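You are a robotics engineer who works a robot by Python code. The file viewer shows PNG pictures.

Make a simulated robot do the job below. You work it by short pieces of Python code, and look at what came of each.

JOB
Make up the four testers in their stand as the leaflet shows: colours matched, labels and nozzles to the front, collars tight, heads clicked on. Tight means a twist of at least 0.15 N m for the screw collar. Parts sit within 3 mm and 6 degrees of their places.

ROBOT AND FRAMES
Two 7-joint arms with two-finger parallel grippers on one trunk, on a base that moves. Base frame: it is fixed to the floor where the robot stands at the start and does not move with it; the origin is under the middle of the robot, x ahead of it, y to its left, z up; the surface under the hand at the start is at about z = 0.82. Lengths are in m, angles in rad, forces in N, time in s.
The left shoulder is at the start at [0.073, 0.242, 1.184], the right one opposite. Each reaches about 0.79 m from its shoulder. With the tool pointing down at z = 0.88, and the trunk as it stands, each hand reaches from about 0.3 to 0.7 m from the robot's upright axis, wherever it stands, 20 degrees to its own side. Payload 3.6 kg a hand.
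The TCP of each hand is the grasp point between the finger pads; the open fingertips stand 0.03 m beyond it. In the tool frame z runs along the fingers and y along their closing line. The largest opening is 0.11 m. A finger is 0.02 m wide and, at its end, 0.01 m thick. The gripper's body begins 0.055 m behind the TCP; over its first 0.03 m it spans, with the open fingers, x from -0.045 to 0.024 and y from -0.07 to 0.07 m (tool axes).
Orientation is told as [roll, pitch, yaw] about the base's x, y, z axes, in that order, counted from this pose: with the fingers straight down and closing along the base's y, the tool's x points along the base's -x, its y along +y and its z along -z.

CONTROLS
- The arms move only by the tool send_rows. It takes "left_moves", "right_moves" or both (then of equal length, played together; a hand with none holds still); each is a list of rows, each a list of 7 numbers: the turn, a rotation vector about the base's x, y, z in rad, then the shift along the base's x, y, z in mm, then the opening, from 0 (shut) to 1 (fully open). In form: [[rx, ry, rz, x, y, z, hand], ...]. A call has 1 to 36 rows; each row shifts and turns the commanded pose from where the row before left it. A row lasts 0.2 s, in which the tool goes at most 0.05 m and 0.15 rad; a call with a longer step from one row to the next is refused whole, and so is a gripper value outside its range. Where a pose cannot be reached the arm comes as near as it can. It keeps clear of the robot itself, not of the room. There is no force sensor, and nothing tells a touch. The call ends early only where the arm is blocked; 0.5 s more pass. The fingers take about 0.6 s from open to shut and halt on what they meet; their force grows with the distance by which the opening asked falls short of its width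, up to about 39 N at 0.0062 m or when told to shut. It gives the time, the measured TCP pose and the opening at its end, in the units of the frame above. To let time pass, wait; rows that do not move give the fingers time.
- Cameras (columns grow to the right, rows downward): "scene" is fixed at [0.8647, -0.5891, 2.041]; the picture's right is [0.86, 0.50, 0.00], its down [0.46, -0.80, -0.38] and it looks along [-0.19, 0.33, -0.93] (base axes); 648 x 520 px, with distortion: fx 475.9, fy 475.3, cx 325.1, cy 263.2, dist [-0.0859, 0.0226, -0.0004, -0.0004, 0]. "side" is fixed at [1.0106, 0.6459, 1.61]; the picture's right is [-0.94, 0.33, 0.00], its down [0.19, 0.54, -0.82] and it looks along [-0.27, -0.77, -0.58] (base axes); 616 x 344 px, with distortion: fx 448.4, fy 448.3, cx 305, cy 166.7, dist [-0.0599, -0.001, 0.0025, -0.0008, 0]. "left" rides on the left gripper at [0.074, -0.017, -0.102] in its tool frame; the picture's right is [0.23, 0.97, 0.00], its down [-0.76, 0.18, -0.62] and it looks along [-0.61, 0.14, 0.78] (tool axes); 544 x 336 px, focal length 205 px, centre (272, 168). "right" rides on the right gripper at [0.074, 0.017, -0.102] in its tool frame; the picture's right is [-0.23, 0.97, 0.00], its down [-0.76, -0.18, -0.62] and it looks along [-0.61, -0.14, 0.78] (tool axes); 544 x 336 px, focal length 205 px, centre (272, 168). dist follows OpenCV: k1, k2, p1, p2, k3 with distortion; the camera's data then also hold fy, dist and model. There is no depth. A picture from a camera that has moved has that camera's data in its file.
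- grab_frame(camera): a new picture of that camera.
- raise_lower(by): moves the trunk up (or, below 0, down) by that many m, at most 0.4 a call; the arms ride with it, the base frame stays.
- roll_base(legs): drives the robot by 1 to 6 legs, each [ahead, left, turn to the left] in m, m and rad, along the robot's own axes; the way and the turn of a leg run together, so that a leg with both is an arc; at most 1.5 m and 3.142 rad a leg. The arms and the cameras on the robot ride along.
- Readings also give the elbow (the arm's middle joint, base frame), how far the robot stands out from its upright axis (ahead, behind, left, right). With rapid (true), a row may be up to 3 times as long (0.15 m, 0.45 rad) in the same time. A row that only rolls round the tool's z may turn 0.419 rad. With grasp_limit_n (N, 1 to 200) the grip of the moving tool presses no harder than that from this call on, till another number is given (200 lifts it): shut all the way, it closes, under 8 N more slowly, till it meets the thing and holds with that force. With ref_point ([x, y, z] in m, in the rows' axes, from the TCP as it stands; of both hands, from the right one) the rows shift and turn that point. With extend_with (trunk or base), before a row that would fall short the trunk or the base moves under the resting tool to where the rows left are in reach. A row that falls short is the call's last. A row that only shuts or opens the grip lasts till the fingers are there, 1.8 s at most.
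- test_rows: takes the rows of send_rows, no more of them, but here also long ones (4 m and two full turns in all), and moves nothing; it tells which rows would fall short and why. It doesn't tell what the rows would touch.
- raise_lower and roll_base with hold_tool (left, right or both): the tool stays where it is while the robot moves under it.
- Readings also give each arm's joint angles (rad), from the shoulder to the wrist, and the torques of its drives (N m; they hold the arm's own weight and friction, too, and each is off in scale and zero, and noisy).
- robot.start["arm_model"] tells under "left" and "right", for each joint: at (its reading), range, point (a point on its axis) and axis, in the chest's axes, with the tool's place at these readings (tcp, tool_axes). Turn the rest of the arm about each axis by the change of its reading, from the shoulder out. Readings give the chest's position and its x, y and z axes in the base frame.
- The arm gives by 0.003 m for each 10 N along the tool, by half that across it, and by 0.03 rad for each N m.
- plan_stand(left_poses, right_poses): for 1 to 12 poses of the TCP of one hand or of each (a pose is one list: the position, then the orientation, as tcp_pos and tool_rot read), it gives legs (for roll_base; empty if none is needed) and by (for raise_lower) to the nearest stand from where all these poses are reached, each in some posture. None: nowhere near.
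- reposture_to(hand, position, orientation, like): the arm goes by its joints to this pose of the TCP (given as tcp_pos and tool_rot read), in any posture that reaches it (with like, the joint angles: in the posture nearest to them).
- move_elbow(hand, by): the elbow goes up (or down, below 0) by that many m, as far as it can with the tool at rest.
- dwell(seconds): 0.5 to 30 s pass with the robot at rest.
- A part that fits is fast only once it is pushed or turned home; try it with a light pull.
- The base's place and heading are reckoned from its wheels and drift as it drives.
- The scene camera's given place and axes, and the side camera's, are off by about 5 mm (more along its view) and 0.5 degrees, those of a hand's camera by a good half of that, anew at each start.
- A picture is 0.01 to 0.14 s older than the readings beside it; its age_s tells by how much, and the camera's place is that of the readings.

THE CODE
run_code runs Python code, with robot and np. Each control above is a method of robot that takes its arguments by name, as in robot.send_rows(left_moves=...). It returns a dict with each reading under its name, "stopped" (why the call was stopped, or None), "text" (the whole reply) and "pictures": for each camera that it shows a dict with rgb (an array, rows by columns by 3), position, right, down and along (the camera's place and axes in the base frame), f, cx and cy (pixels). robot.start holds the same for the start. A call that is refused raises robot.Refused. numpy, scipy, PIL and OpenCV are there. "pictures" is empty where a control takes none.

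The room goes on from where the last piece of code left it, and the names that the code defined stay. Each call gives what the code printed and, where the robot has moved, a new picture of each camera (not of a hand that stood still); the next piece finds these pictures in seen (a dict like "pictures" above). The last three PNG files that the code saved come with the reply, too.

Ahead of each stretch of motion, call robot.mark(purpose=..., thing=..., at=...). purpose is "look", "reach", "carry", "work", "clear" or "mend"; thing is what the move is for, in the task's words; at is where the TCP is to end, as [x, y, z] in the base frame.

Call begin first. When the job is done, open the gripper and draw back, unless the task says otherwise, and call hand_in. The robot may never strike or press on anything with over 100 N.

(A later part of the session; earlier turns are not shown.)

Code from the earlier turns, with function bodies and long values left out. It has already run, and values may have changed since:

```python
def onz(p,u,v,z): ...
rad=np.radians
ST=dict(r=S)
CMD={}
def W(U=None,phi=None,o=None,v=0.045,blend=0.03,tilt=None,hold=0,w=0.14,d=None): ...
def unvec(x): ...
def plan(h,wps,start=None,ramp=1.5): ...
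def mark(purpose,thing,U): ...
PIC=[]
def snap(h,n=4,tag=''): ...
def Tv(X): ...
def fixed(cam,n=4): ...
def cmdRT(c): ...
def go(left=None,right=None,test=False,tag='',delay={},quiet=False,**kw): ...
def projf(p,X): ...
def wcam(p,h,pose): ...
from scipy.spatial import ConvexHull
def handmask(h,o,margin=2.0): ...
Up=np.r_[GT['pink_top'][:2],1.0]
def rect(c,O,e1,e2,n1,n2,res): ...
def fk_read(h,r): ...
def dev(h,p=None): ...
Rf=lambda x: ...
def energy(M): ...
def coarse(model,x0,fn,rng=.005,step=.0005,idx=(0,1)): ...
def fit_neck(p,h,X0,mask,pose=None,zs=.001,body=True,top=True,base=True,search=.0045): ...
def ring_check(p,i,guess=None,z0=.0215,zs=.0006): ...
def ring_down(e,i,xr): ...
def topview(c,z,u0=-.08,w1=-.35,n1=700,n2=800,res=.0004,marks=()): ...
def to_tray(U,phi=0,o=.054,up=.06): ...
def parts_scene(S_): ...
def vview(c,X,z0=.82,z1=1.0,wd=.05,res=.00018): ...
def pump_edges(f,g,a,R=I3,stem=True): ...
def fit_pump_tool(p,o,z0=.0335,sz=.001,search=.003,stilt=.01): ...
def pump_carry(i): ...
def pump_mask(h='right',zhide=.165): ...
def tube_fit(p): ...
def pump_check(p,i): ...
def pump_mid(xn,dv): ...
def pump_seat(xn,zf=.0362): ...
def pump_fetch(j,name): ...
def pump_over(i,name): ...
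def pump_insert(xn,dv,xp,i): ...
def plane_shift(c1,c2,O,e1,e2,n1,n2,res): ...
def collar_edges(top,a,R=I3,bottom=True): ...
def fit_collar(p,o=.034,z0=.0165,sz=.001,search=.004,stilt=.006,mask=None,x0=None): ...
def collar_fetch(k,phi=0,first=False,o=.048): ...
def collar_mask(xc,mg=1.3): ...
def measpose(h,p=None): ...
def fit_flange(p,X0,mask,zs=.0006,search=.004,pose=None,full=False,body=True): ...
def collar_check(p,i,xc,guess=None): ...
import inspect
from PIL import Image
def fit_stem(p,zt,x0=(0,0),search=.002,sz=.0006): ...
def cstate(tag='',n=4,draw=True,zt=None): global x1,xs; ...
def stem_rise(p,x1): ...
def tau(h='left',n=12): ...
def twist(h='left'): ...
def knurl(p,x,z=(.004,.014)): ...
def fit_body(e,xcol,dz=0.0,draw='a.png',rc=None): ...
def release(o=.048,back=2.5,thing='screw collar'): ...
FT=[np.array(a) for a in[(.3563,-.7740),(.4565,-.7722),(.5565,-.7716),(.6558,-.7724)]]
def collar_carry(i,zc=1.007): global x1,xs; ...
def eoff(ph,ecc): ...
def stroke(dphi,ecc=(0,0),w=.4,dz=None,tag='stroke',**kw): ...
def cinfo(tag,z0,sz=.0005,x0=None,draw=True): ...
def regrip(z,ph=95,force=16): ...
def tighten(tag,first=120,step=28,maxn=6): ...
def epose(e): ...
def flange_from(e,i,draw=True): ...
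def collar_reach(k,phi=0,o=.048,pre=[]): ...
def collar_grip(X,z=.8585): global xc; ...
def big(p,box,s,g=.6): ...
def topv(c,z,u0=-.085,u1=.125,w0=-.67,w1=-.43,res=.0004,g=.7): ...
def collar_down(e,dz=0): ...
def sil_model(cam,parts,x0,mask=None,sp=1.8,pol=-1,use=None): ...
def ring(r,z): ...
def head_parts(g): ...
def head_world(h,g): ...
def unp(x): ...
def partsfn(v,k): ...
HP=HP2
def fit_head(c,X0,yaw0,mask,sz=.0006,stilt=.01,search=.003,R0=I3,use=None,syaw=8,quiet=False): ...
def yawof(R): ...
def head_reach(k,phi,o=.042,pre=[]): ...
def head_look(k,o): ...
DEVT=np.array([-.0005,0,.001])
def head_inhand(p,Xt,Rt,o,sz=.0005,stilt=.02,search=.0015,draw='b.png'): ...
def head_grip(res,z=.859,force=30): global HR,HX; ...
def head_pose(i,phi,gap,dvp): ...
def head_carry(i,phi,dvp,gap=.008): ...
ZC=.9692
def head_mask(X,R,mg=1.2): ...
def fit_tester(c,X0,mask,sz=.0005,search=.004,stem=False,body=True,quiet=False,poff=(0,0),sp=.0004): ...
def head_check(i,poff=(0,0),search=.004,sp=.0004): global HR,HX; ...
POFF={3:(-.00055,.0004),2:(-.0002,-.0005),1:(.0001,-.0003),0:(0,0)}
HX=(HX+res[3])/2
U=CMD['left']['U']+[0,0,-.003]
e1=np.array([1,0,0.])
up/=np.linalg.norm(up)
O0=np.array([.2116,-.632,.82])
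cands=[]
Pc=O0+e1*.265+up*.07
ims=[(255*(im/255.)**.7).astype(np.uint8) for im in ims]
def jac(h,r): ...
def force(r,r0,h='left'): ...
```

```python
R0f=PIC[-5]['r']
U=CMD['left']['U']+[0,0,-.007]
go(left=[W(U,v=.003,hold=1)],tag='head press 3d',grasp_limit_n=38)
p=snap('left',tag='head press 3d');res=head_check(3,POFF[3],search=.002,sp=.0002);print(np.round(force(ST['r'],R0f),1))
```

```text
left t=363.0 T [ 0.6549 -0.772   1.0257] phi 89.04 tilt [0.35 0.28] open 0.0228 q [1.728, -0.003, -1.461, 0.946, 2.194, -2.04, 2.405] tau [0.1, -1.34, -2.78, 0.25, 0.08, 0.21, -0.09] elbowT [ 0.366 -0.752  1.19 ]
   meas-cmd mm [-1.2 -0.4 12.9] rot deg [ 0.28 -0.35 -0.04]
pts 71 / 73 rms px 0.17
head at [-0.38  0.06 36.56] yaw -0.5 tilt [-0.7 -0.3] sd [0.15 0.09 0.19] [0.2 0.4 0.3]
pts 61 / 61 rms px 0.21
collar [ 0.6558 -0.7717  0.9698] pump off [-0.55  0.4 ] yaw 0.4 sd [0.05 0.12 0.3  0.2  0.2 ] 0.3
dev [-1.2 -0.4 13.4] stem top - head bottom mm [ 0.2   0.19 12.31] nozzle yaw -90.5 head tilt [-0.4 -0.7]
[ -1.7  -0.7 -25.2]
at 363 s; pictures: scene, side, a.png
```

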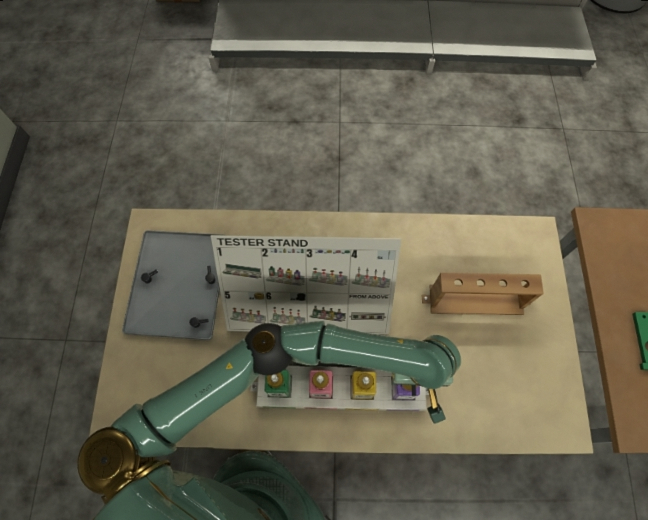

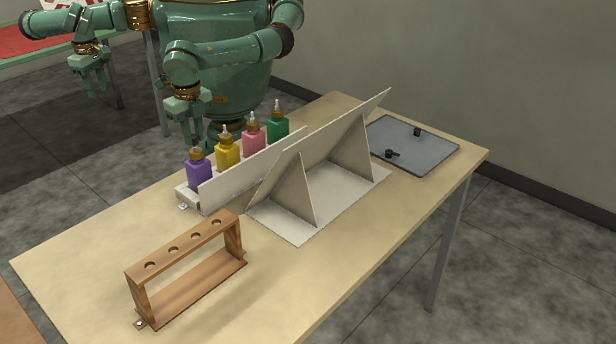

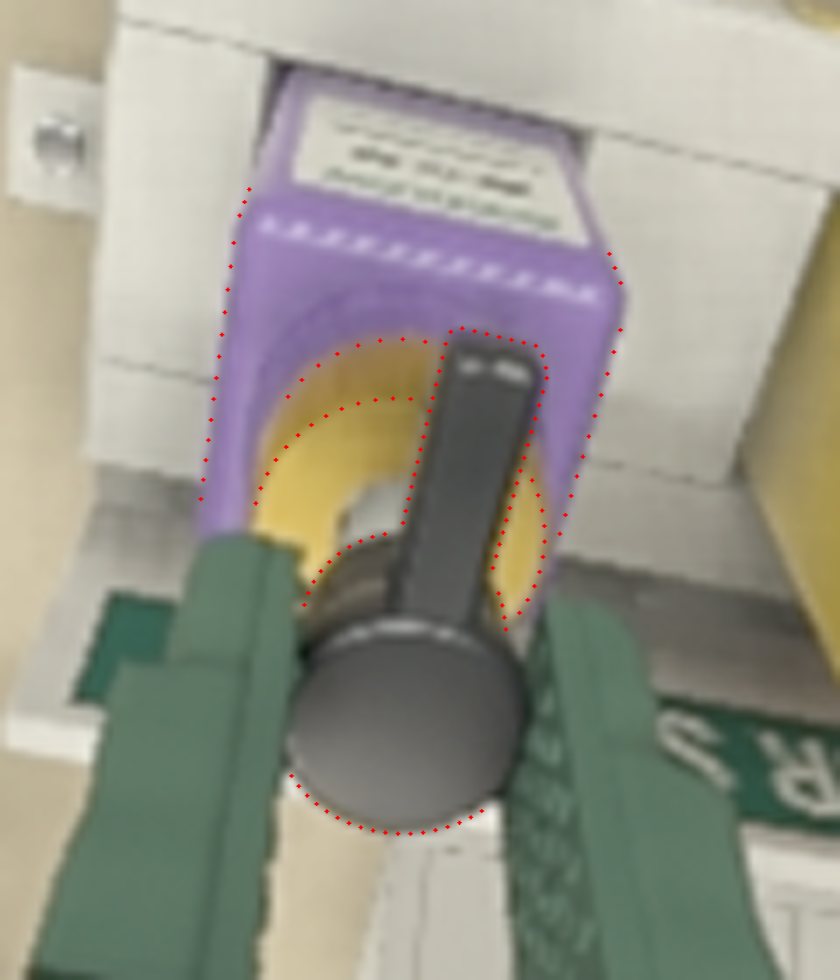

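```python
pprev=PIC[-1]
U=np.r_[CMD['left']['U'][:2],1.030];mark('work','head',U)
go(left=[W(U,v=.006,hold=1)],tag='head pull 3')
p=snap('left',tag='head pull 3');print(np.round(force(ST['r'],R0f),1),np.round(dev('left',p)*1000,1))
def pullcheck(e0,e1,i):
    out=[]
    for e in(e0,e1):
        o=e['r']['left_opening'];hm_=handmask('left',o+.0015,1.2);km=head_mask(HX,HR);t,R=epose(e0)
        x,M=fit_tester(wcam(e['p'],'left',(t,R)),np.r_[res[1][:2]-POFF[i],ZC],lambda uv:hm_(uv)&km(uv),search=0,poff=np.array(POFF[i]),sp=.0001,sz=.003,quiet=True);out.append(projf(wcam(e['p'],'left',(t,R)),x[None,:3])[0])
    print('hand rose %.1f mm; collar in the picture moved'%((epose(e1)[0][2]-epose(e0)[0][2])*1000),np.round(out[1]-out[0],2),'px (0.55 px per mm if the head came off)')
    a=big(e0['p'],(215,30,335,170),5,.7);b=big(e1['p'],(215,30,335,170),5,.7);d=np.clip(128+2*(b.astype(int)-a),0,255).astype(np.uint8)
    Image.fromarray(np.hstack([a,b,d])).save('a.png')
pullcheck(pprev,PIC[-1],3)
```

```text
left t=364.3 T [ 0.6571 -0.7707  1.0294] phi 89.04 tilt [-0.23  0.  ] open 0.0228 q [1.74, -0.01, -1.463, 0.934, 2.218, -2.061, 2.412] tau [12.18, -1.75, 6.58, -0.02, -0.15, 0.18, -0.11] elbowT [ 0.369 -0.755  1.192]
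   meas-cmd mm [ 1.   0.9 -0.6] rot deg [ 0.    0.23 -0.04]
[-0.4 -0.   1. ] [ 0.4  0.9 -0.3]
hand rose 3.5 mm; collar in the picture moved [-0.46 -0.02] px (0.55 px per mm if the head came off)
at 364 s; pictures: scene, left, side, a.png
```

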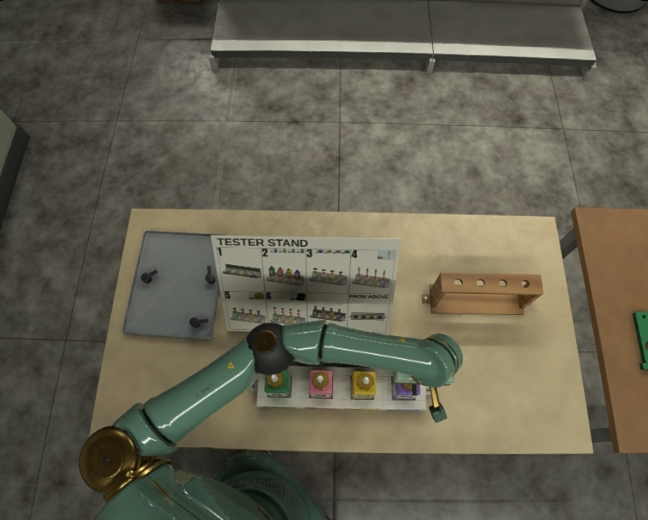

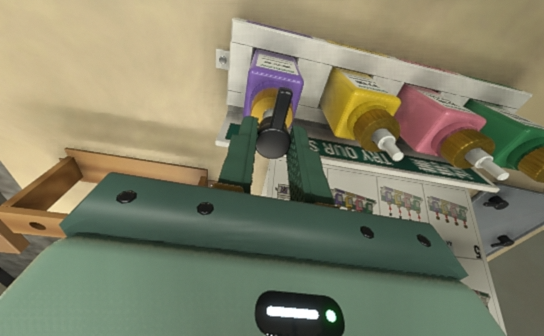

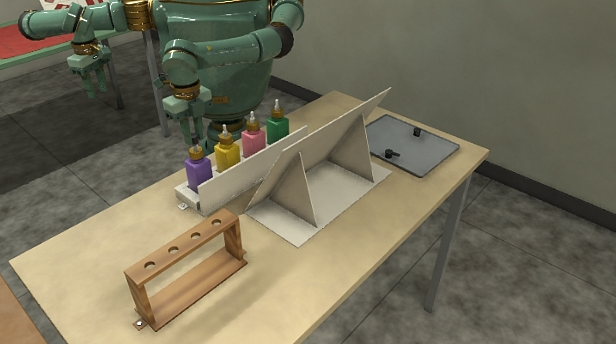

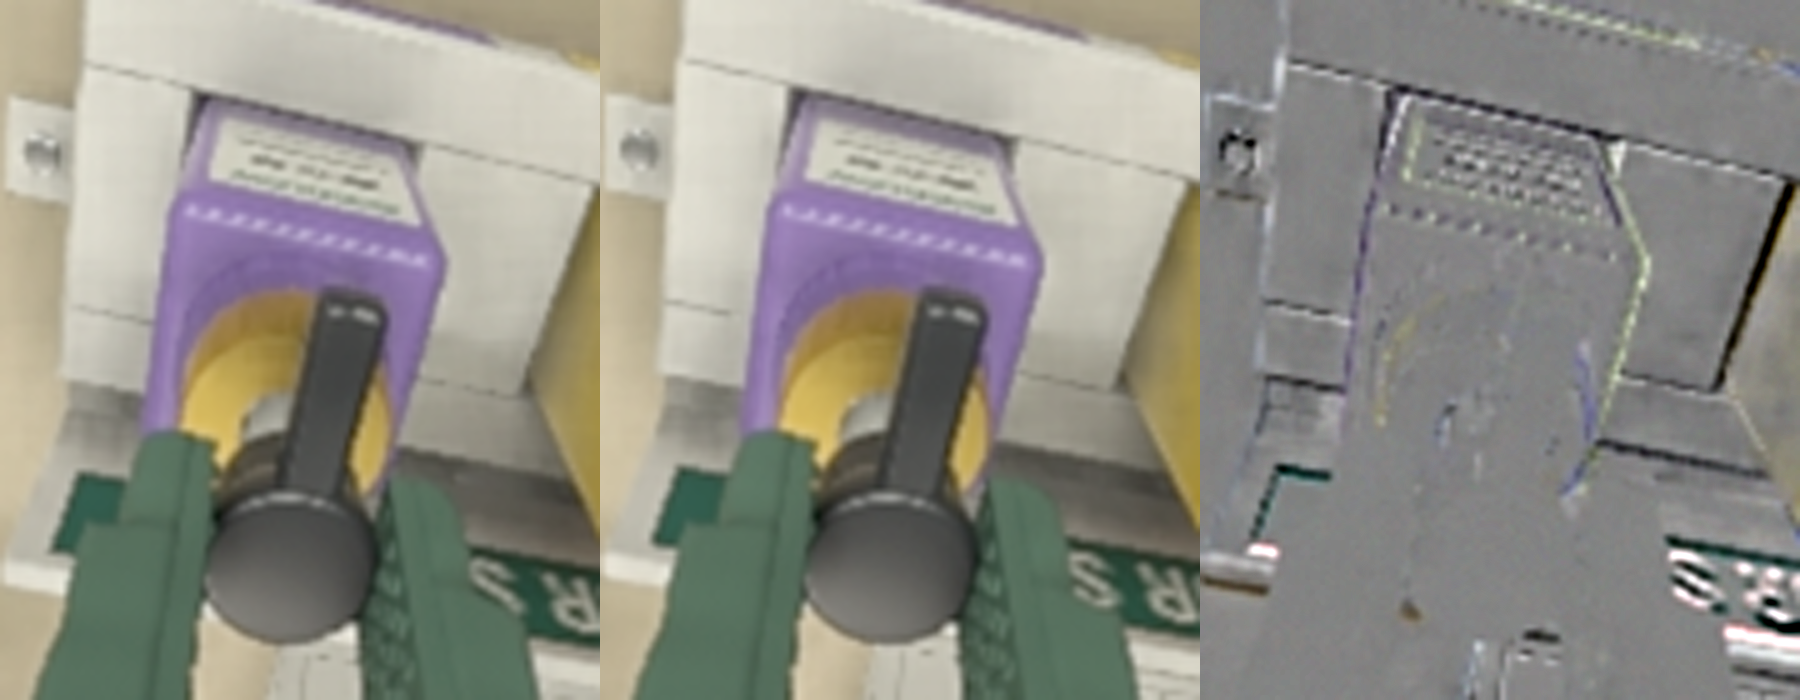

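```python
def head_release(z,o=.04):
    s=CMD['left']['U'];mark('clear','head',[s[0],s[1],1.07])
    return [W([s[0],s[1],z],v=.003,hold=1),W(o=o)]
def head_reach(k,phi,o=.040,pre=[]):
    s=CMD['left']['U'];f0=CMD['left']['phi'];Ug=np.r_[HP[k][:2]-DEVT[:2],.859]
    wp=[W([s[0],s[1],1.078],blend=.015),W([.28,-.69,1.07],(f0+2*phi)/3,o,blend=.05,tilt=[0,0,0]),W([min(Ug[0]+.04,.11),min(-.64,Ug[1]-.02),.99],phi,o,blend=.06),W([Ug[0],Ug[1],.92],blend=.02),W([Ug[0],Ug[1],.884],v=.014,blend=-1)]
    if not go(left=pre+wp,test=True): return None
    if pre: go(left=pre,tag='release',quiet=True)
    mark('reach','head',Ug);go(left=wp,tag='over head '+k)
    return head_look(k,o)
DEVT=np.array([.0005,0,0.])
res=head_reach('D',36.3,pre=head_release(1.025))
```

```text
30 rows; every row is in reach
left t=371.6 T [-0.0258 -0.5003  0.8822] phi 36.67 tilt [ 0.31 -0.13] open 0.0399 q [1.784, 1.789, -1.965, 1.459, 2.023, -1.466, -0.051] tau [0.27, -2.91, 7.52, -0.83, -0.18, 0.18, -0.09] elbowT [-0.123 -0.757  1.162]
   meas-cmd mm [ 0.5  0.5 -1.8] rot deg [-0.13 -0.31  0.37]
dev [ 0.3  0.5 -1.7]
pts 83 / 83 rms px 0.14
head at [ -26.21 -499.65  823.2 ] yaw 36.2 tilt [-0.1 -0.1] sd [0.11 0.12 0.28] [0.2 0.2 0.2]
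at 372 s; pictures: scene, left, side, a.png
```

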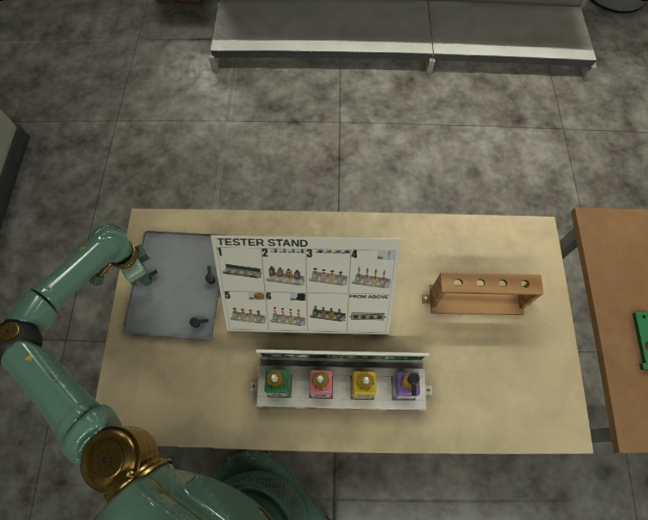

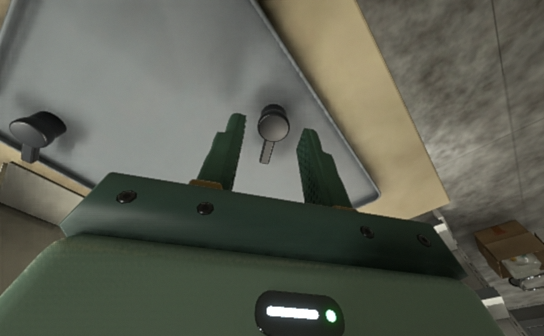

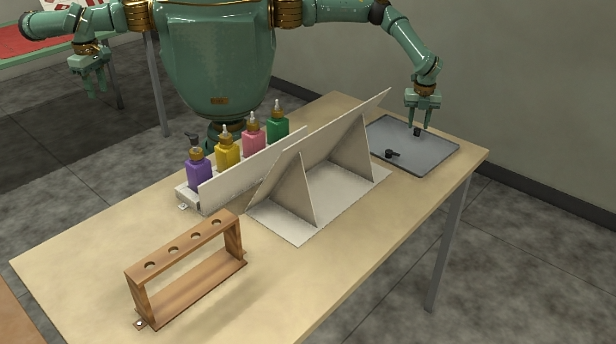

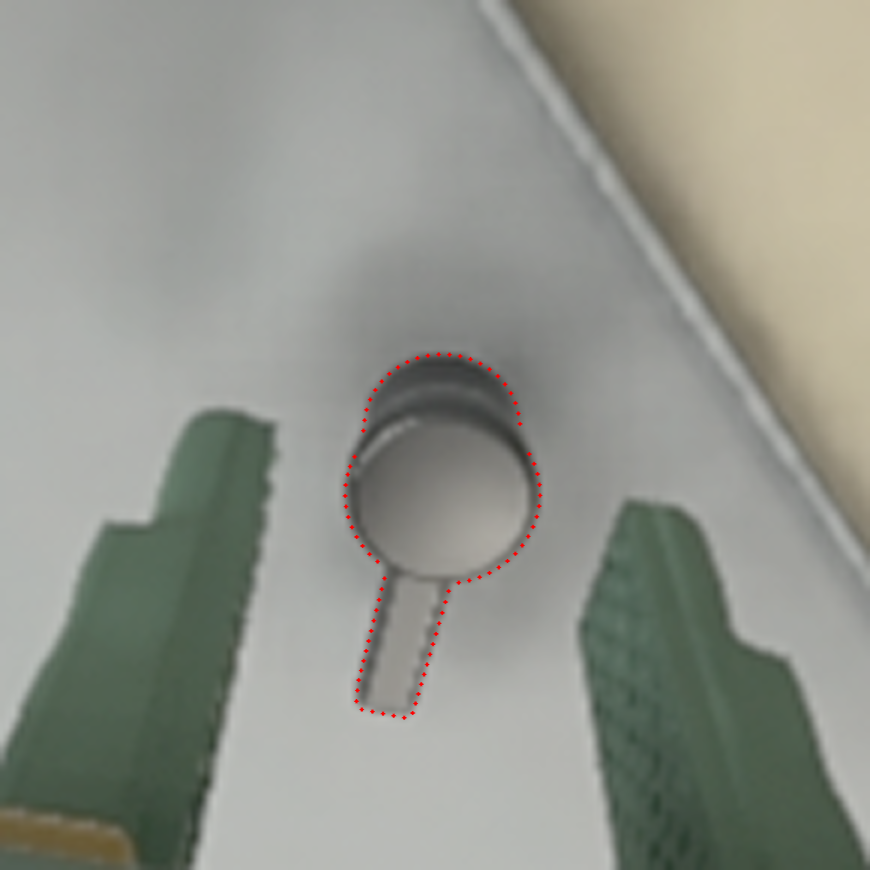

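```python
ZS=1.0017;FT[2]=np.array([.5578,-.7718])
if head_grip(res,z=.8595,force=34):
    p=head_carry(2,-90,np.array([-.0006,.0008,.001]),gap=.006)
    if p is not None: res=head_check(2,POFF[2])
```

```text
left t=373.4 T [-0.0258 -0.5004  0.8601] phi 36.55 tilt [ 0.22 -0.2 ] open 0.0233 q [1.758, 1.752, -2.03, 1.422, 2.019, -1.361, -0.101] tau [0.28, -1.41, 6.94, -0.73, -0.17, 0.23, -0.11] elbowT [-0.116 -0.753  1.166]
   meas-cmd mm [ 0.6 -0.4 -0.3] rot deg [-0.2  -0.22  0.25]
dev [ 0.3 -0.6 -0.5]
pts 65 / 71 rms px 0.13
head at [-0.22  0.13 37.22] yaw -0.4 tilt [ 0.8 -0.1] sd [0.15 0.09 0.24] [0.2 0.5 0.4]
in world: yaw 35.8 axis tilt [-0.6  0.6]
[ 0.5583 -0.7724  1.0439] -89.20626152114016 [0. 0. 0.]
23 rows; every row is in reach
left t=378.9 T [ 0.559  -0.771   1.0434] phi -89.04 tilt [-0.17 -0.06] open 0.0229 q [1.593, 0.304, -1.227, 1.538, 2.335, -2.388, -0.241] tau [10.63, -1.32, 7.8, 1.23, -0.11, 0.2, -0.1] elbowT [ 0.294 -0.687  1.151]
   meas-cmd mm [ 0.7  1.4 -0.5] rot deg [-0.06  0.17  0.17]
dev [ 1.   0.6 -0.6]
pts 70 / 70 rms px 0.21
head at [-0.47  0.14 37.15] yaw -0.0 tilt [ 0.  -0.1] sd [0.13 0.08 0.2 ] [0.2 0.4 0.3]
pts 80 / 89 rms px 0.23
collar [ 0.5562 -0.7732  0.9699] pump off [-0.57 -0.46] yaw 0.9 sd [0.05 0.11 0.33 0.13 0.36] 0.3
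dev [ 1.   0.6 -0.6] stem top - head bottom mm [-3.66 -1.37 -4.16] nozzle yaw -89.8 head tilt [0.8 0.3]
at 379 s; pictures: scene, left, side, b.png, a.png
```

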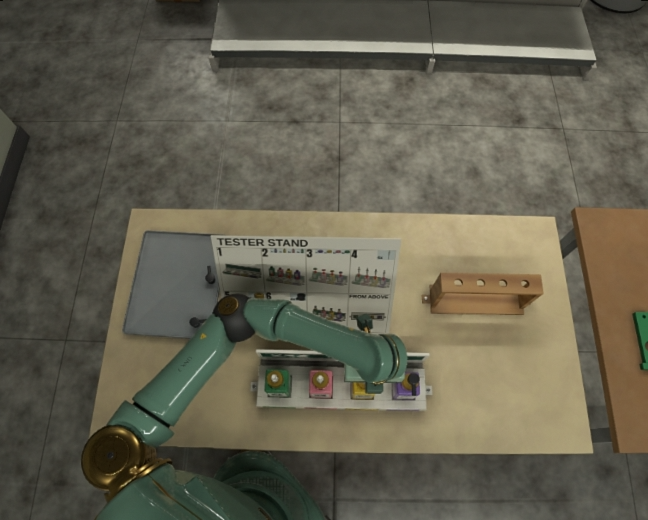

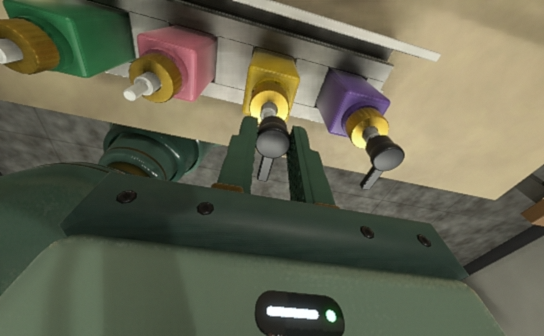

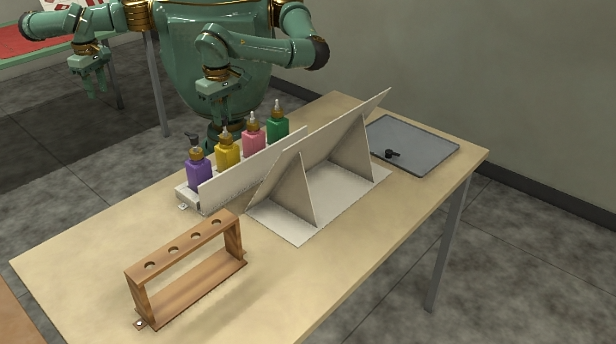

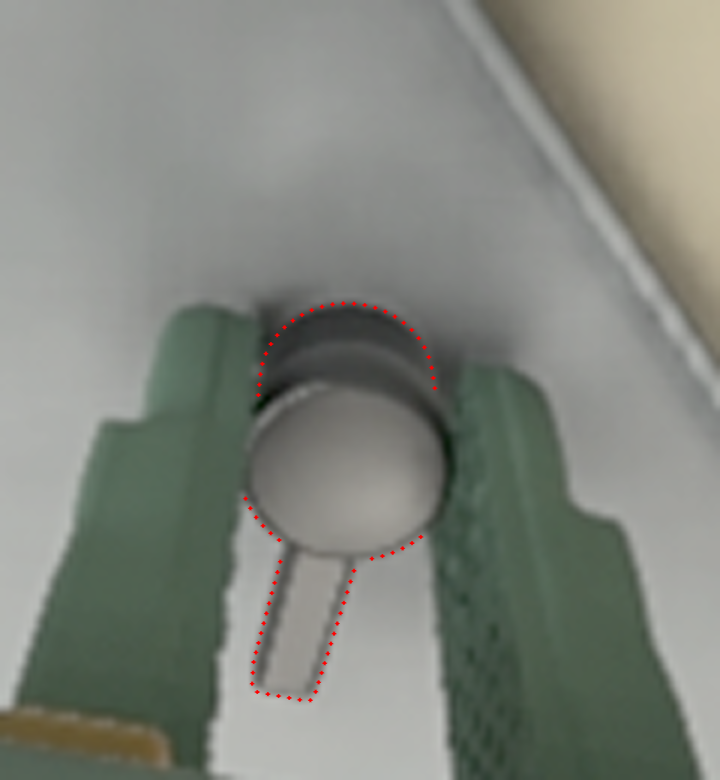

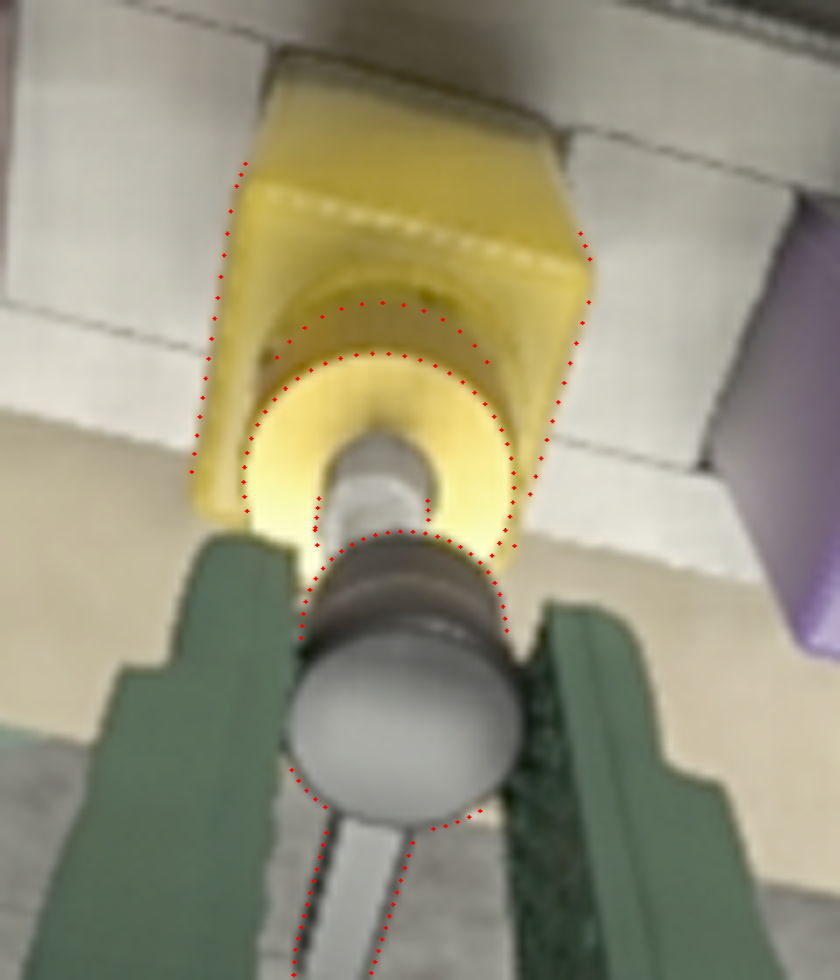

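```python
POFF[2]=(-.00055,-.0005);FT[2]=res[1][:2]-POFF[2]
U=CMD['left']['U']+[-.0031,-.0012,-.002];mark('carry','head',U-[0,0,.014])
go(left=[W(U,v=.002,hold=1)],tag='head near 2')
p=snap('left',tag='head near 2');res=head_check(2,POFF[2],search=.002,sp=.0002)
```

```text
left t=380.1 T [ 0.5551 -0.7727  1.0413] phi -89.04 tilt [-0.17 -0.06] open 0.0229 q [1.59, 0.319, -1.232, 1.566, 2.337, -2.381, -0.23] tau [10.14, -1.03, 7.88, 1.36, -0.21, 0.24, -0.06] elbowT [ 0.292 -0.684  1.151]
   meas-cmd mm [-0.1  0.9 -0.6] rot deg [-0.06  0.17  0.17]
pts 70 / 70 rms px 0.22
head at [-0.46  0.11 37.14] yaw -0.0 tilt [ 0.1 -0.2] sd [0.13 0.08 0.21] [0.2 0.4 0.3]
pts 82 / 87 rms px 0.26
collar [ 0.5567 -0.773   0.9696] pump off [-0.45 -0.44] yaw 0.7 sd [0.06 0.11 0.31 0.13 0.19] 0.3
dev [-0.4  0.2 -1. ] stem top - head bottom mm [ 1.45  0.36 -2.02] nozzle yaw -89.8 head tilt [0.8 0.3]
at 380 s; pictures: scene, left, side, a.png
```

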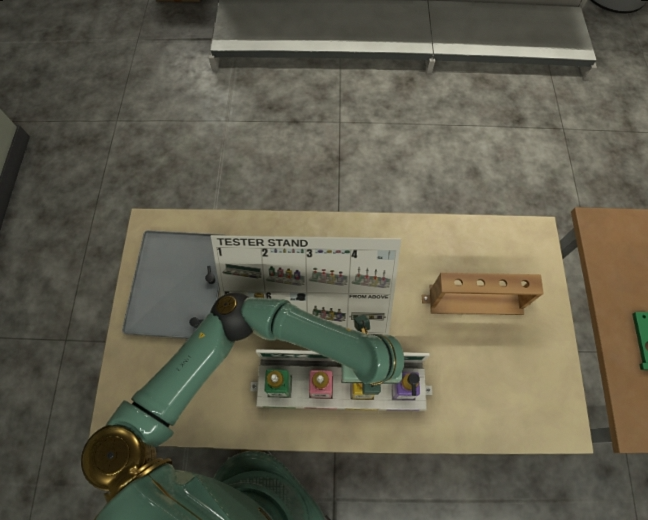

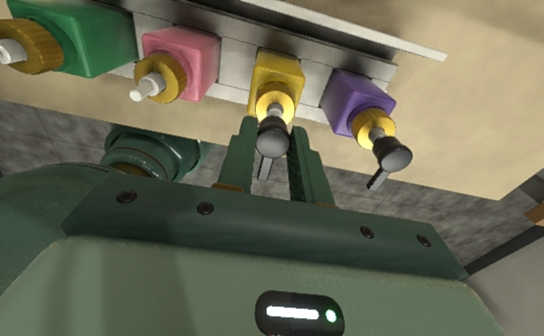

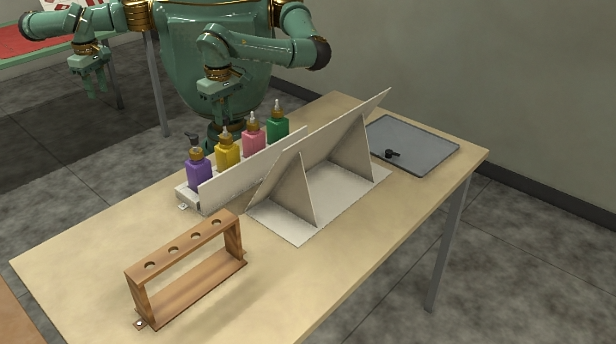

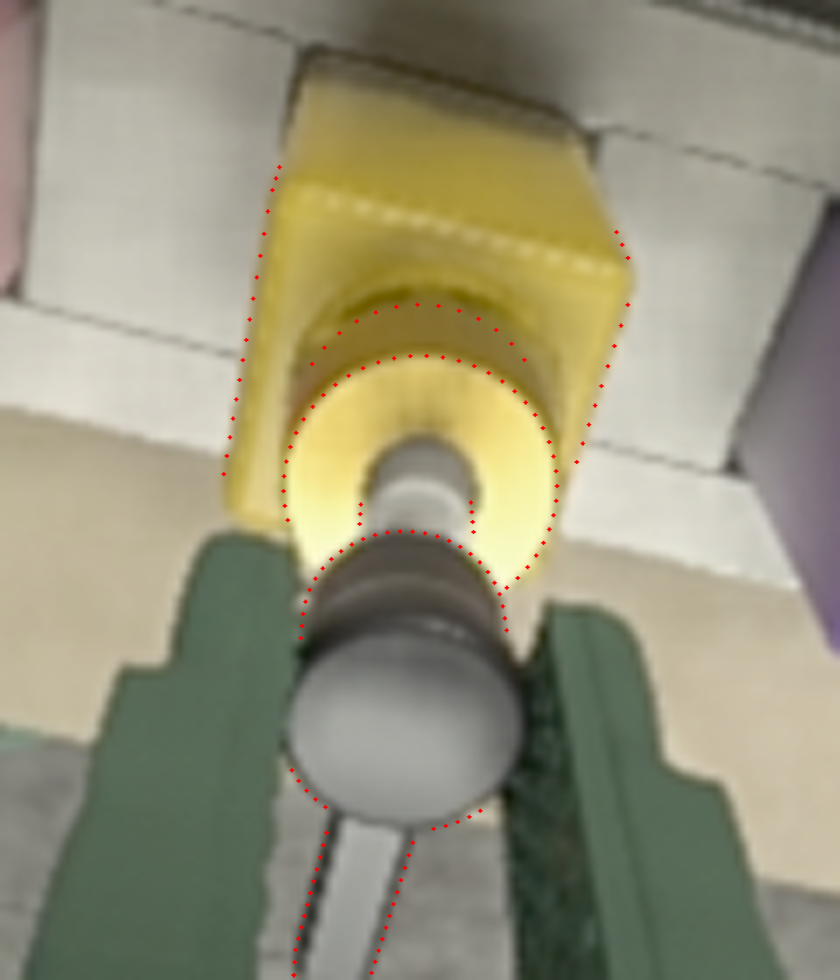

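```python
def head_on(i,res,gain=.7):
    s=CMD['left']['U'];U=s+np.r_[res[0][:2]*gain,0];gap=-res[0][2]
    mark('carry','head',U-[0,0,gap+.012])
    go(left=[W(U-[0,0,max(gap-.0012,.0002)],v=.0015,blend=.0003),W(U-[0,0,gap+.0055],v=.0025,blend=-1)],tag='head on %d'%i)
    p=snap('left',tag='head on %d'%i);return head_check(i,POFF[i],search=.002,sp=.0002)
def head_press(i,res,R0f,extra=.009):
    s=CMD['left']['U'];zt=s[2]+res[2][2]-(.012-res[0][2]);U=np.r_[s[:2],zt-extra];mark('work','head',np.r_[s[:2],zt])
    go(left=[W(U,v=.003,hold=1)],tag='head press %d'%i,grasp_limit_n=38)
    p=snap('left',tag='head press %d'%i);r_=head_check(i,POFF[i],search=.002,sp=.0002);print('force',np.round(force(ST['r'],R0f),1));return r_
R0f=ST['r'];res=head_on(2,res);print('force',np.round(force(ST['r'],R0f),1))
if res[0][2]>.003: res=head_press(2,res,R0f)
```

```text
left t=381.5 T [ 0.5559 -0.7733  1.0351] phi -89.04 tilt [-0.06 -0.06] open 0.0229 q [1.574, 0.319, -1.227, 1.567, 2.316, -2.374, -0.239] tau [9.0, -0.93, 6.43, 1.26, -0.14, 0.21, -0.15] elbowT [ 0.291 -0.684  1.144]
   meas-cmd mm [-0.3  0.1  0.7] rot deg [-0.06  0.06  0.17]
pts 70 / 70 rms px 0.23
head at [-0.5   0.11 37.27] yaw 0.0 tilt [ 0.1 -0.4] sd [0.13 0.08 0.21] [0.2 0.4 0.3]
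pts 75 / 82 rms px 0.23
collar [ 0.5562 -0.7731  0.9697] pump off [-0.43 -0.46] yaw 0.5 sd [0.05 0.11 0.31 0.14 0.2 ] 0.3
dev [-0.8  0.1  0.8] stem top - head bottom mm [0.28 0.24 3.93] nozzle yaw -89.8 head tilt [0.7 0.6]
force [-0.8 -0.1 -3.1]
left t=383.1 T [ 0.5556 -0.7719  1.0284] phi -89.04 tilt [0.4  0.12] open 0.0227 q [1.548, 0.321, -1.22, 1.571, 2.279, -2.361, -0.257] tau [3.78, -0.15, -0.25, -0.16, -0.1, 0.11, -0.06] elbowT [ 0.293 -0.684  1.138]
   meas-cmd mm [-0.6  1.4 10.3] rot deg [ 0.12 -0.4   0.17]
pts 67 / 67 rms px 0.20
head at [-0.6   0.06 37.36] yaw 0.0 tilt [ 0.3 -0.5] sd [0.13 0.09 0.2 ] [0.2 0.4 0.3]
pts 62 / 73 rms px 0.25
collar [ 0.5557 -0.7725  0.9701] pump off [-0.55 -0.5 ] yaw 0.8 sd [0.06 0.12 0.31 0.2  0.2 ] 0.3
dev [-1.3  0.8  9.9] stem top - head bottom mm [ 0.03  0.1  11.64] nozzle yaw -89.8 head tilt [0.4 0.6]
force [ -1.9   0.4 -18.4]
at 383 s; pictures: scene, left, side, a.png
```

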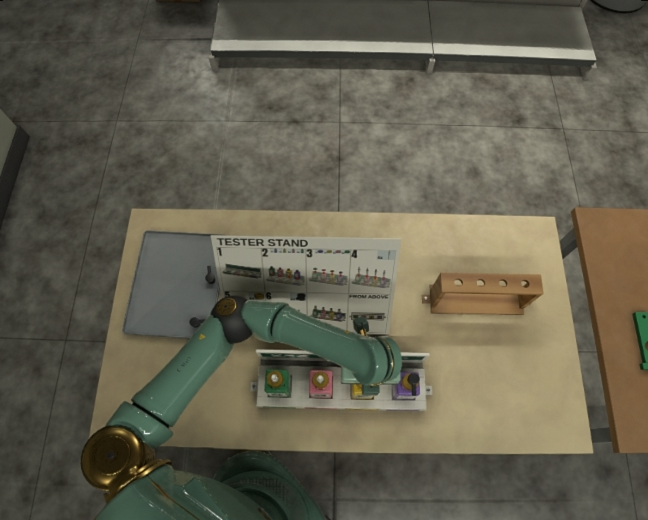

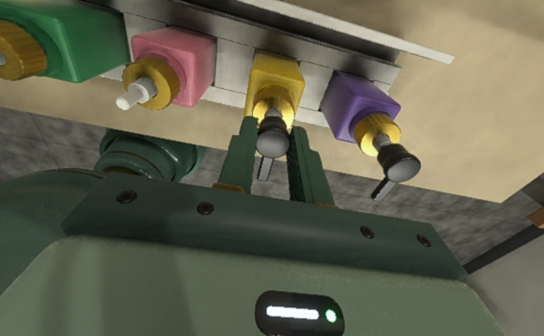

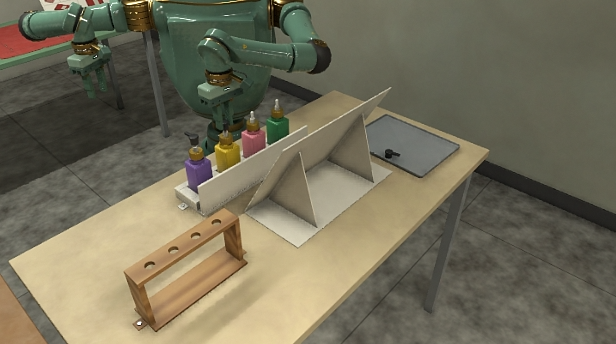

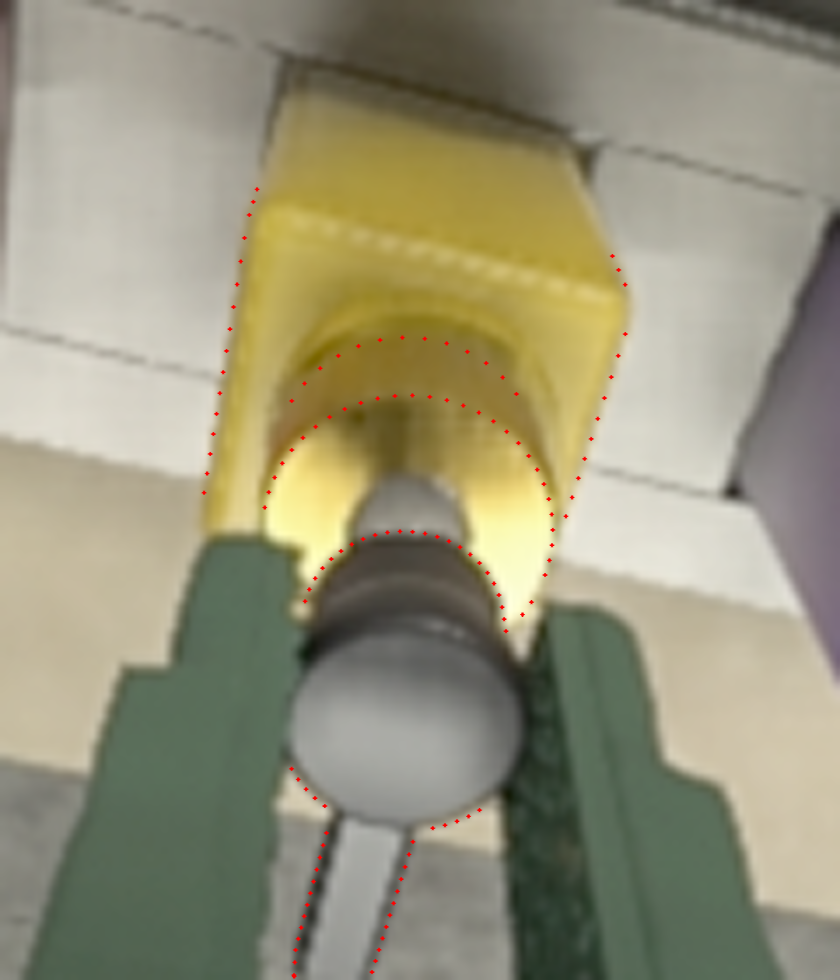

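```python
def head_pull(i,res):
    e0=PIC[-1];s=CMD['left']['U'];zs=s[2]+res[2][2];U=np.r_[s[:2],zs+.0042];mark('work','head',U)
    go(left=[W(U,v=.006,hold=1)],tag='head pull %d'%i)
    p=snap('left',tag='head pull %d'%i);pullcheck(e0,PIC[-1],i);return zs
zs=head_pull(2,res)
```

```text
left t=384.2 T [ 0.5567 -0.7716  1.0294] phi -88.92 tilt [-0.    0.06] open 0.0227 q [1.566, 0.319, -1.232, 1.566, 2.3, -2.363, -0.25] tau [10.66, -2.14, 8.23, 1.41, -0.23, 0.21, -0.12] elbowT [ 0.29  -0.687  1.143]
   meas-cmd mm [ 0.5  1.7 -2.8] rot deg [0.06 0.   0.28]
hand rose 1.7 mm; collar in the picture moved [ 0.6  -0.32] px (0.55 px per mm if the head came off)
at 384 s; pictures: scene, side, a.png
```

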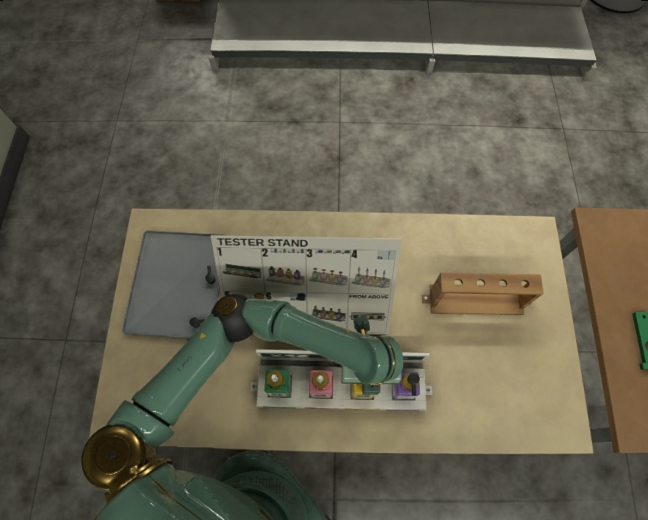

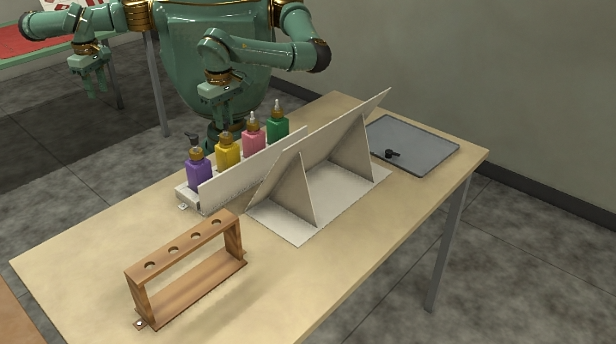

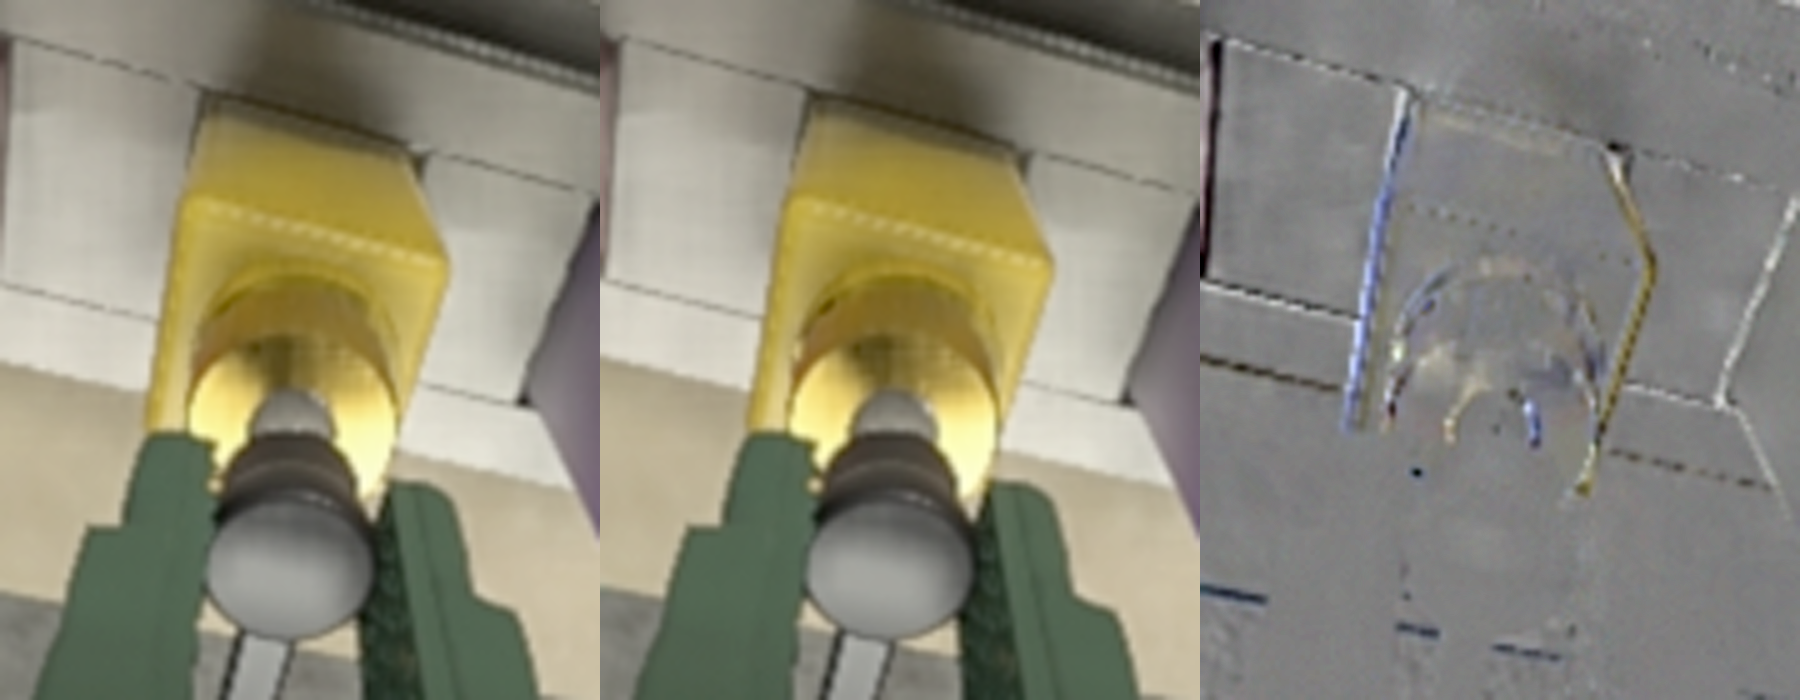

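```python
def domeedge(p):
    g=p['rgb'].astype(float)[:,:,0]-p['rgb'].astype(float)[:,:,2]   # gold against grey
    out=[]
    for u in range(270,277):
        col=g[100:116,u];d=col[:-1]-col[1:];k=np.argmax(d);w=np.clip(d[max(k-2,0):k+3],0,None);out.append(100+max(k-2,0)+1+(w*np.arange(len(w))).sum()/w.sum())
    return np.round(out,2)
for e in PIC[-4:]: print(e['tag'],domeedge(e['p']),np.round(epose(e)[0],4))
```

```text
head near 2 [103.87 103.13 102.76 102.43 102.24 102.22 102.28] [ 0.5548 -0.7734  1.0409]
head on 2 [105.27 104.96 104.73 104.44 104.6  104.71 104.96] [ 0.5554 -0.7732  1.0352]
head press 2 [108.15 107.85 107.64 107.76 107.88 108.02 108.26] [ 0.5549 -0.7725  1.028 ]
head pull 2 [108.51 108.12 107.98 107.87 107.94 108.1  108.28] [ 0.5557 -0.7723  1.0296]
at 384 s; pictures: none, as the robot has not moved
```

```python
def lean(phi,lam):
    """tilt vector that leans the top of the tool towards its camera side"""
    d=-np.array([np.cos(rad(phi)),np.sin(rad(phi)),0]);return np.cross([0,0,1.],d)*rad(lam)
def leaf_dist(P):
    d=P-O0;a=np.clip(d@e1,0,.4214);b=np.clip(d@up,0,.3032);return np.linalg.norm(d-a[:,None]*e1-b[:,None]*up,axis=1)
gx,gy,gz=np.meshgrid(np.linspace(-.05,.03,5),np.linspace(-.075,.075,9),np.linspace(-.11,-.055,4));BODY=np.c_[gx.ravel(),gy.ravel(),gz.ravel()]
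def clearance(xs_):
    out=[]
    for x in xs_:
        c=unvec(x);R=cmdRT(c);t=c['U']
        b=leaf_dist(t+BODY@R.T).min();w=leaf_dist(t+np.outer(np.linspace(-.11,-.24,8),R[:,2])).min()-.055;cm=leaf_dist((t+R@[.074,-.017,-.102])[None])[0]-.035
        f=leaf_dist(t+np.array([[a,b_,z] for a in(-.035,.035) for b_ in(-.04,.04) for z in(-.05,0,.038)])@R.T).min()
        out.append([b,w,cm,f])
    return np.array(out)
LAM=20;PA=HP['A'][2]-180;TA=lean(PA,LAM);RA=cmdRT(dict(phi=PA,tilt=TA))
GA=np.r_[HP['A'][:2],.840]-RA@[0,0,.019];HA=GA-RA[:,2]*.027;print(GA,HA,RA[:,2])
s=CMD['left']['U'];preA=[W([s[0],s[1],zs-.001],v=.003,hold=1),W(o=.04)]
wpA=[W([s[0],s[1],1.078],blend=.015),W([.28,-.69,1.07],-84,.04,blend=.05,tilt=TA*.15),W([.085,-.615,.995],PA,blend=.05,tilt=TA*.6),W([.085,-.49,.925],blend=.035,tilt=TA),W(HA+[0,.002,.008],v=.025,blend=.01),W(HA,v=.012,blend=-1)]
xs_=plan('left',preA+wpA+[W(GA,v=.012)]);cl=clearance(xs_);print(len(xs_),'min clearance body,wrist,camera,fingers',cl.min(0),cl.argmin(0))
go(left=preA+wpA+[W(GA,v=.012)],test=True)
```

```text
[ 0.1482 -0.4906  0.8579] [ 0.1462 -0.4816  0.8832] [ 0.0737 -0.334  -0.9397]
31 min clearance body,wrist,camera,fingers [0.0381 0.0494 0.0777 0.0599] [23 25 16 17]
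31 rows; every row is in reach
at 384 s; pictures: scene, side
```

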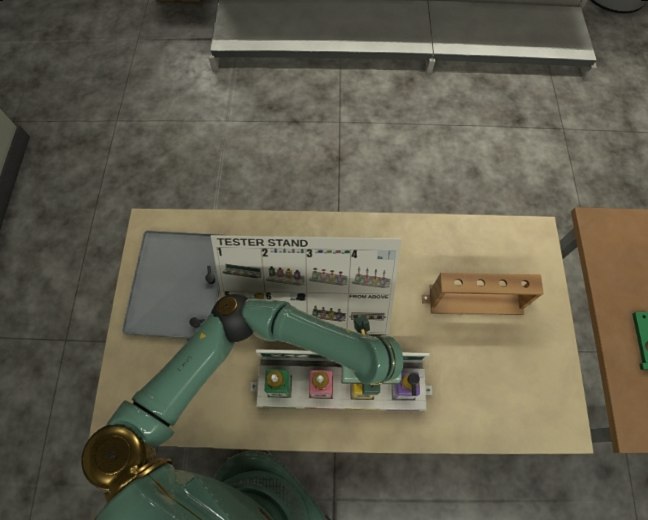

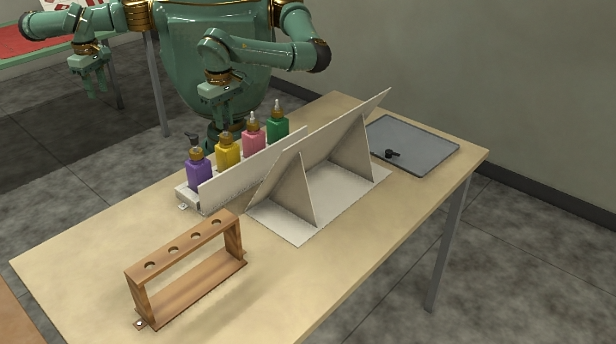

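```python
sd=fixed('side',4);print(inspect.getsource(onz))
print([np.round(onz(sd,np.array(uv),.822),3) for uv in[(373,183),(393,172),(318,227),(298,247)]])
def carryA(G,U,ph,tl,f0):
    a=-cmdRT(dict(phi=f0,tilt=lean(f0,LAM)))[:,2]
    f1=f0+(ph-f0)*.25;f2=f0+(ph-f0)*.8
    return [W(G+[0,.004,.03],v=.025,blend=.015),W([.085,-.495,.925],f0+4,blend=.035,tilt=lean(f0+4,LAM)),W([.075,-.62,1.0],f1,blend=.05,tilt=lean(f1,LAM*.6)),W([.28,-.69,1.075],f2,blend=.05,tilt=lean(f2,LAM*.7)),W([U[0],U[1],U[2]+.033],ph,blend=.012,tilt=tl),W(U,v=.008,blend=-1)]
Up=np.array([.4568,-.779,1.044]);wpc=carryA(GA,Up,90,lean(90,LAM),PA)
xs_=plan('left',wpc,start=dict(U=GA,phi=PA,tilt=TA,o=0));cl=clearance(xs_);print(len(xs_),'min clearance',cl.min(0),cl.argmin(0))
go(left=preA+wpA+[W(GA,v=.012)]+wpc+[W(d=[0,0,-.028])],test=True)
```

```text
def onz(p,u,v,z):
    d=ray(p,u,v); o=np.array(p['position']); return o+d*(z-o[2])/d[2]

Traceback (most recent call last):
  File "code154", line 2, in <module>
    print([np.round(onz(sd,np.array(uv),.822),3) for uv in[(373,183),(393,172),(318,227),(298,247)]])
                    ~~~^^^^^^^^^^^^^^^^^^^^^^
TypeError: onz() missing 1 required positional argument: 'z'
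at 384 s; pictures: none, as the robot has not moved
```

```python
print([np.round(onz(sd,*uv,.822),3) for uv in[(373,183),(393,172),(318,227),(298,247)]])
def carryA(G,U,ph,tl,f0):
    f1=f0+(ph-f0)*.25;f2=f0+(ph-f0)*.8
    return [W(G+[0,.004,.03],v=.025,blend=.015),W([.085,-.495,.925],f0+4,blend=.035,tilt=lean(f0+4,LAM)),W([.075,-.62,1.0],f1,blend=.05,tilt=lean(f1,LAM*.6)),W([.28,-.69,1.075],f2,blend=.05,tilt=lean(f2,LAM*.7)),W([U[0],U[1],U[2]+.033],ph,blend=.012,tilt=tl),W(U,v=.008,blend=-1)]
Up=np.array([.4568,-.779,1.044]);wpc=carryA(GA,Up,90,lean(90,LAM),PA)
xs_=plan('left',wpc,start=dict(U=GA,phi=PA,tilt=TA,o=0));cl=clearance(xs_);print(len(xs_),'min clearance',cl.min(0),cl.argmin(0))
go(left=preA+wpA+[W(GA,v=.012)]+wpc+[W(d=[0,0,-.028])],test=True)
```

```text
[array([ 0.299, -0.452,  0.822]), array([ 0.214, -0.439,  0.822]), array([ 0.547, -0.45 ,  0.822]), array([ 0.633, -0.44 ,  0.822])]
29 min clearance [0.0374 0.0477 0.1441 0.0629] [1 1 1 1]
60 rows; every row is in reach
at 384 s; pictures: scene, side
```

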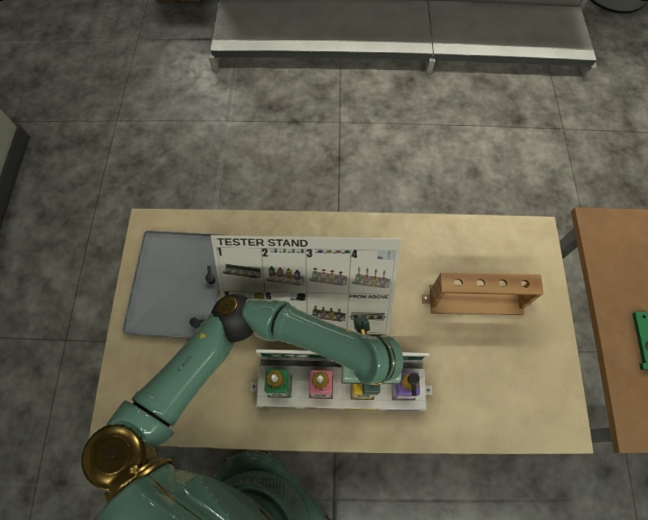

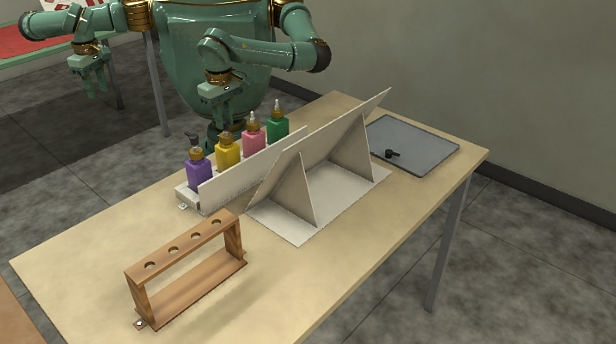

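```python
mark('clear','head',[s[0],s[1],1.07]);go(left=preA,tag='release',quiet=True)
mark('reach','head',GA);go(left=wpA,tag='over head A')
res=head_look('A',.04)
```

```text
left t=390.5 T [ 0.1431 -0.4781  0.8807] phi -77.41 tilt [  4.19 -19.3 ] open 0.0396 q [1.22, 1.248, -1.295, 1.044, 2.403, -1.92, -1.765] tau [6.08, 6.99, 6.68, 0.26, -0.04, 0.22, -0.1] elbowT [ 0.003 -0.663  1.133]
   meas-cmd mm [-3.   3.5 -2.5] rot deg [-0.19  0.07  0.11]
dev [-3.2  2.9 -2. ]
pts 67 / 76 rms px 0.20
head at [ 150.11 -496.98  822.76] yaw 102.2 tilt [0. 0.] sd [0.12 0.29 0.29] [0.2 0.2 0.2]
at 390 s; pictures: scene, left, side, a.png
```

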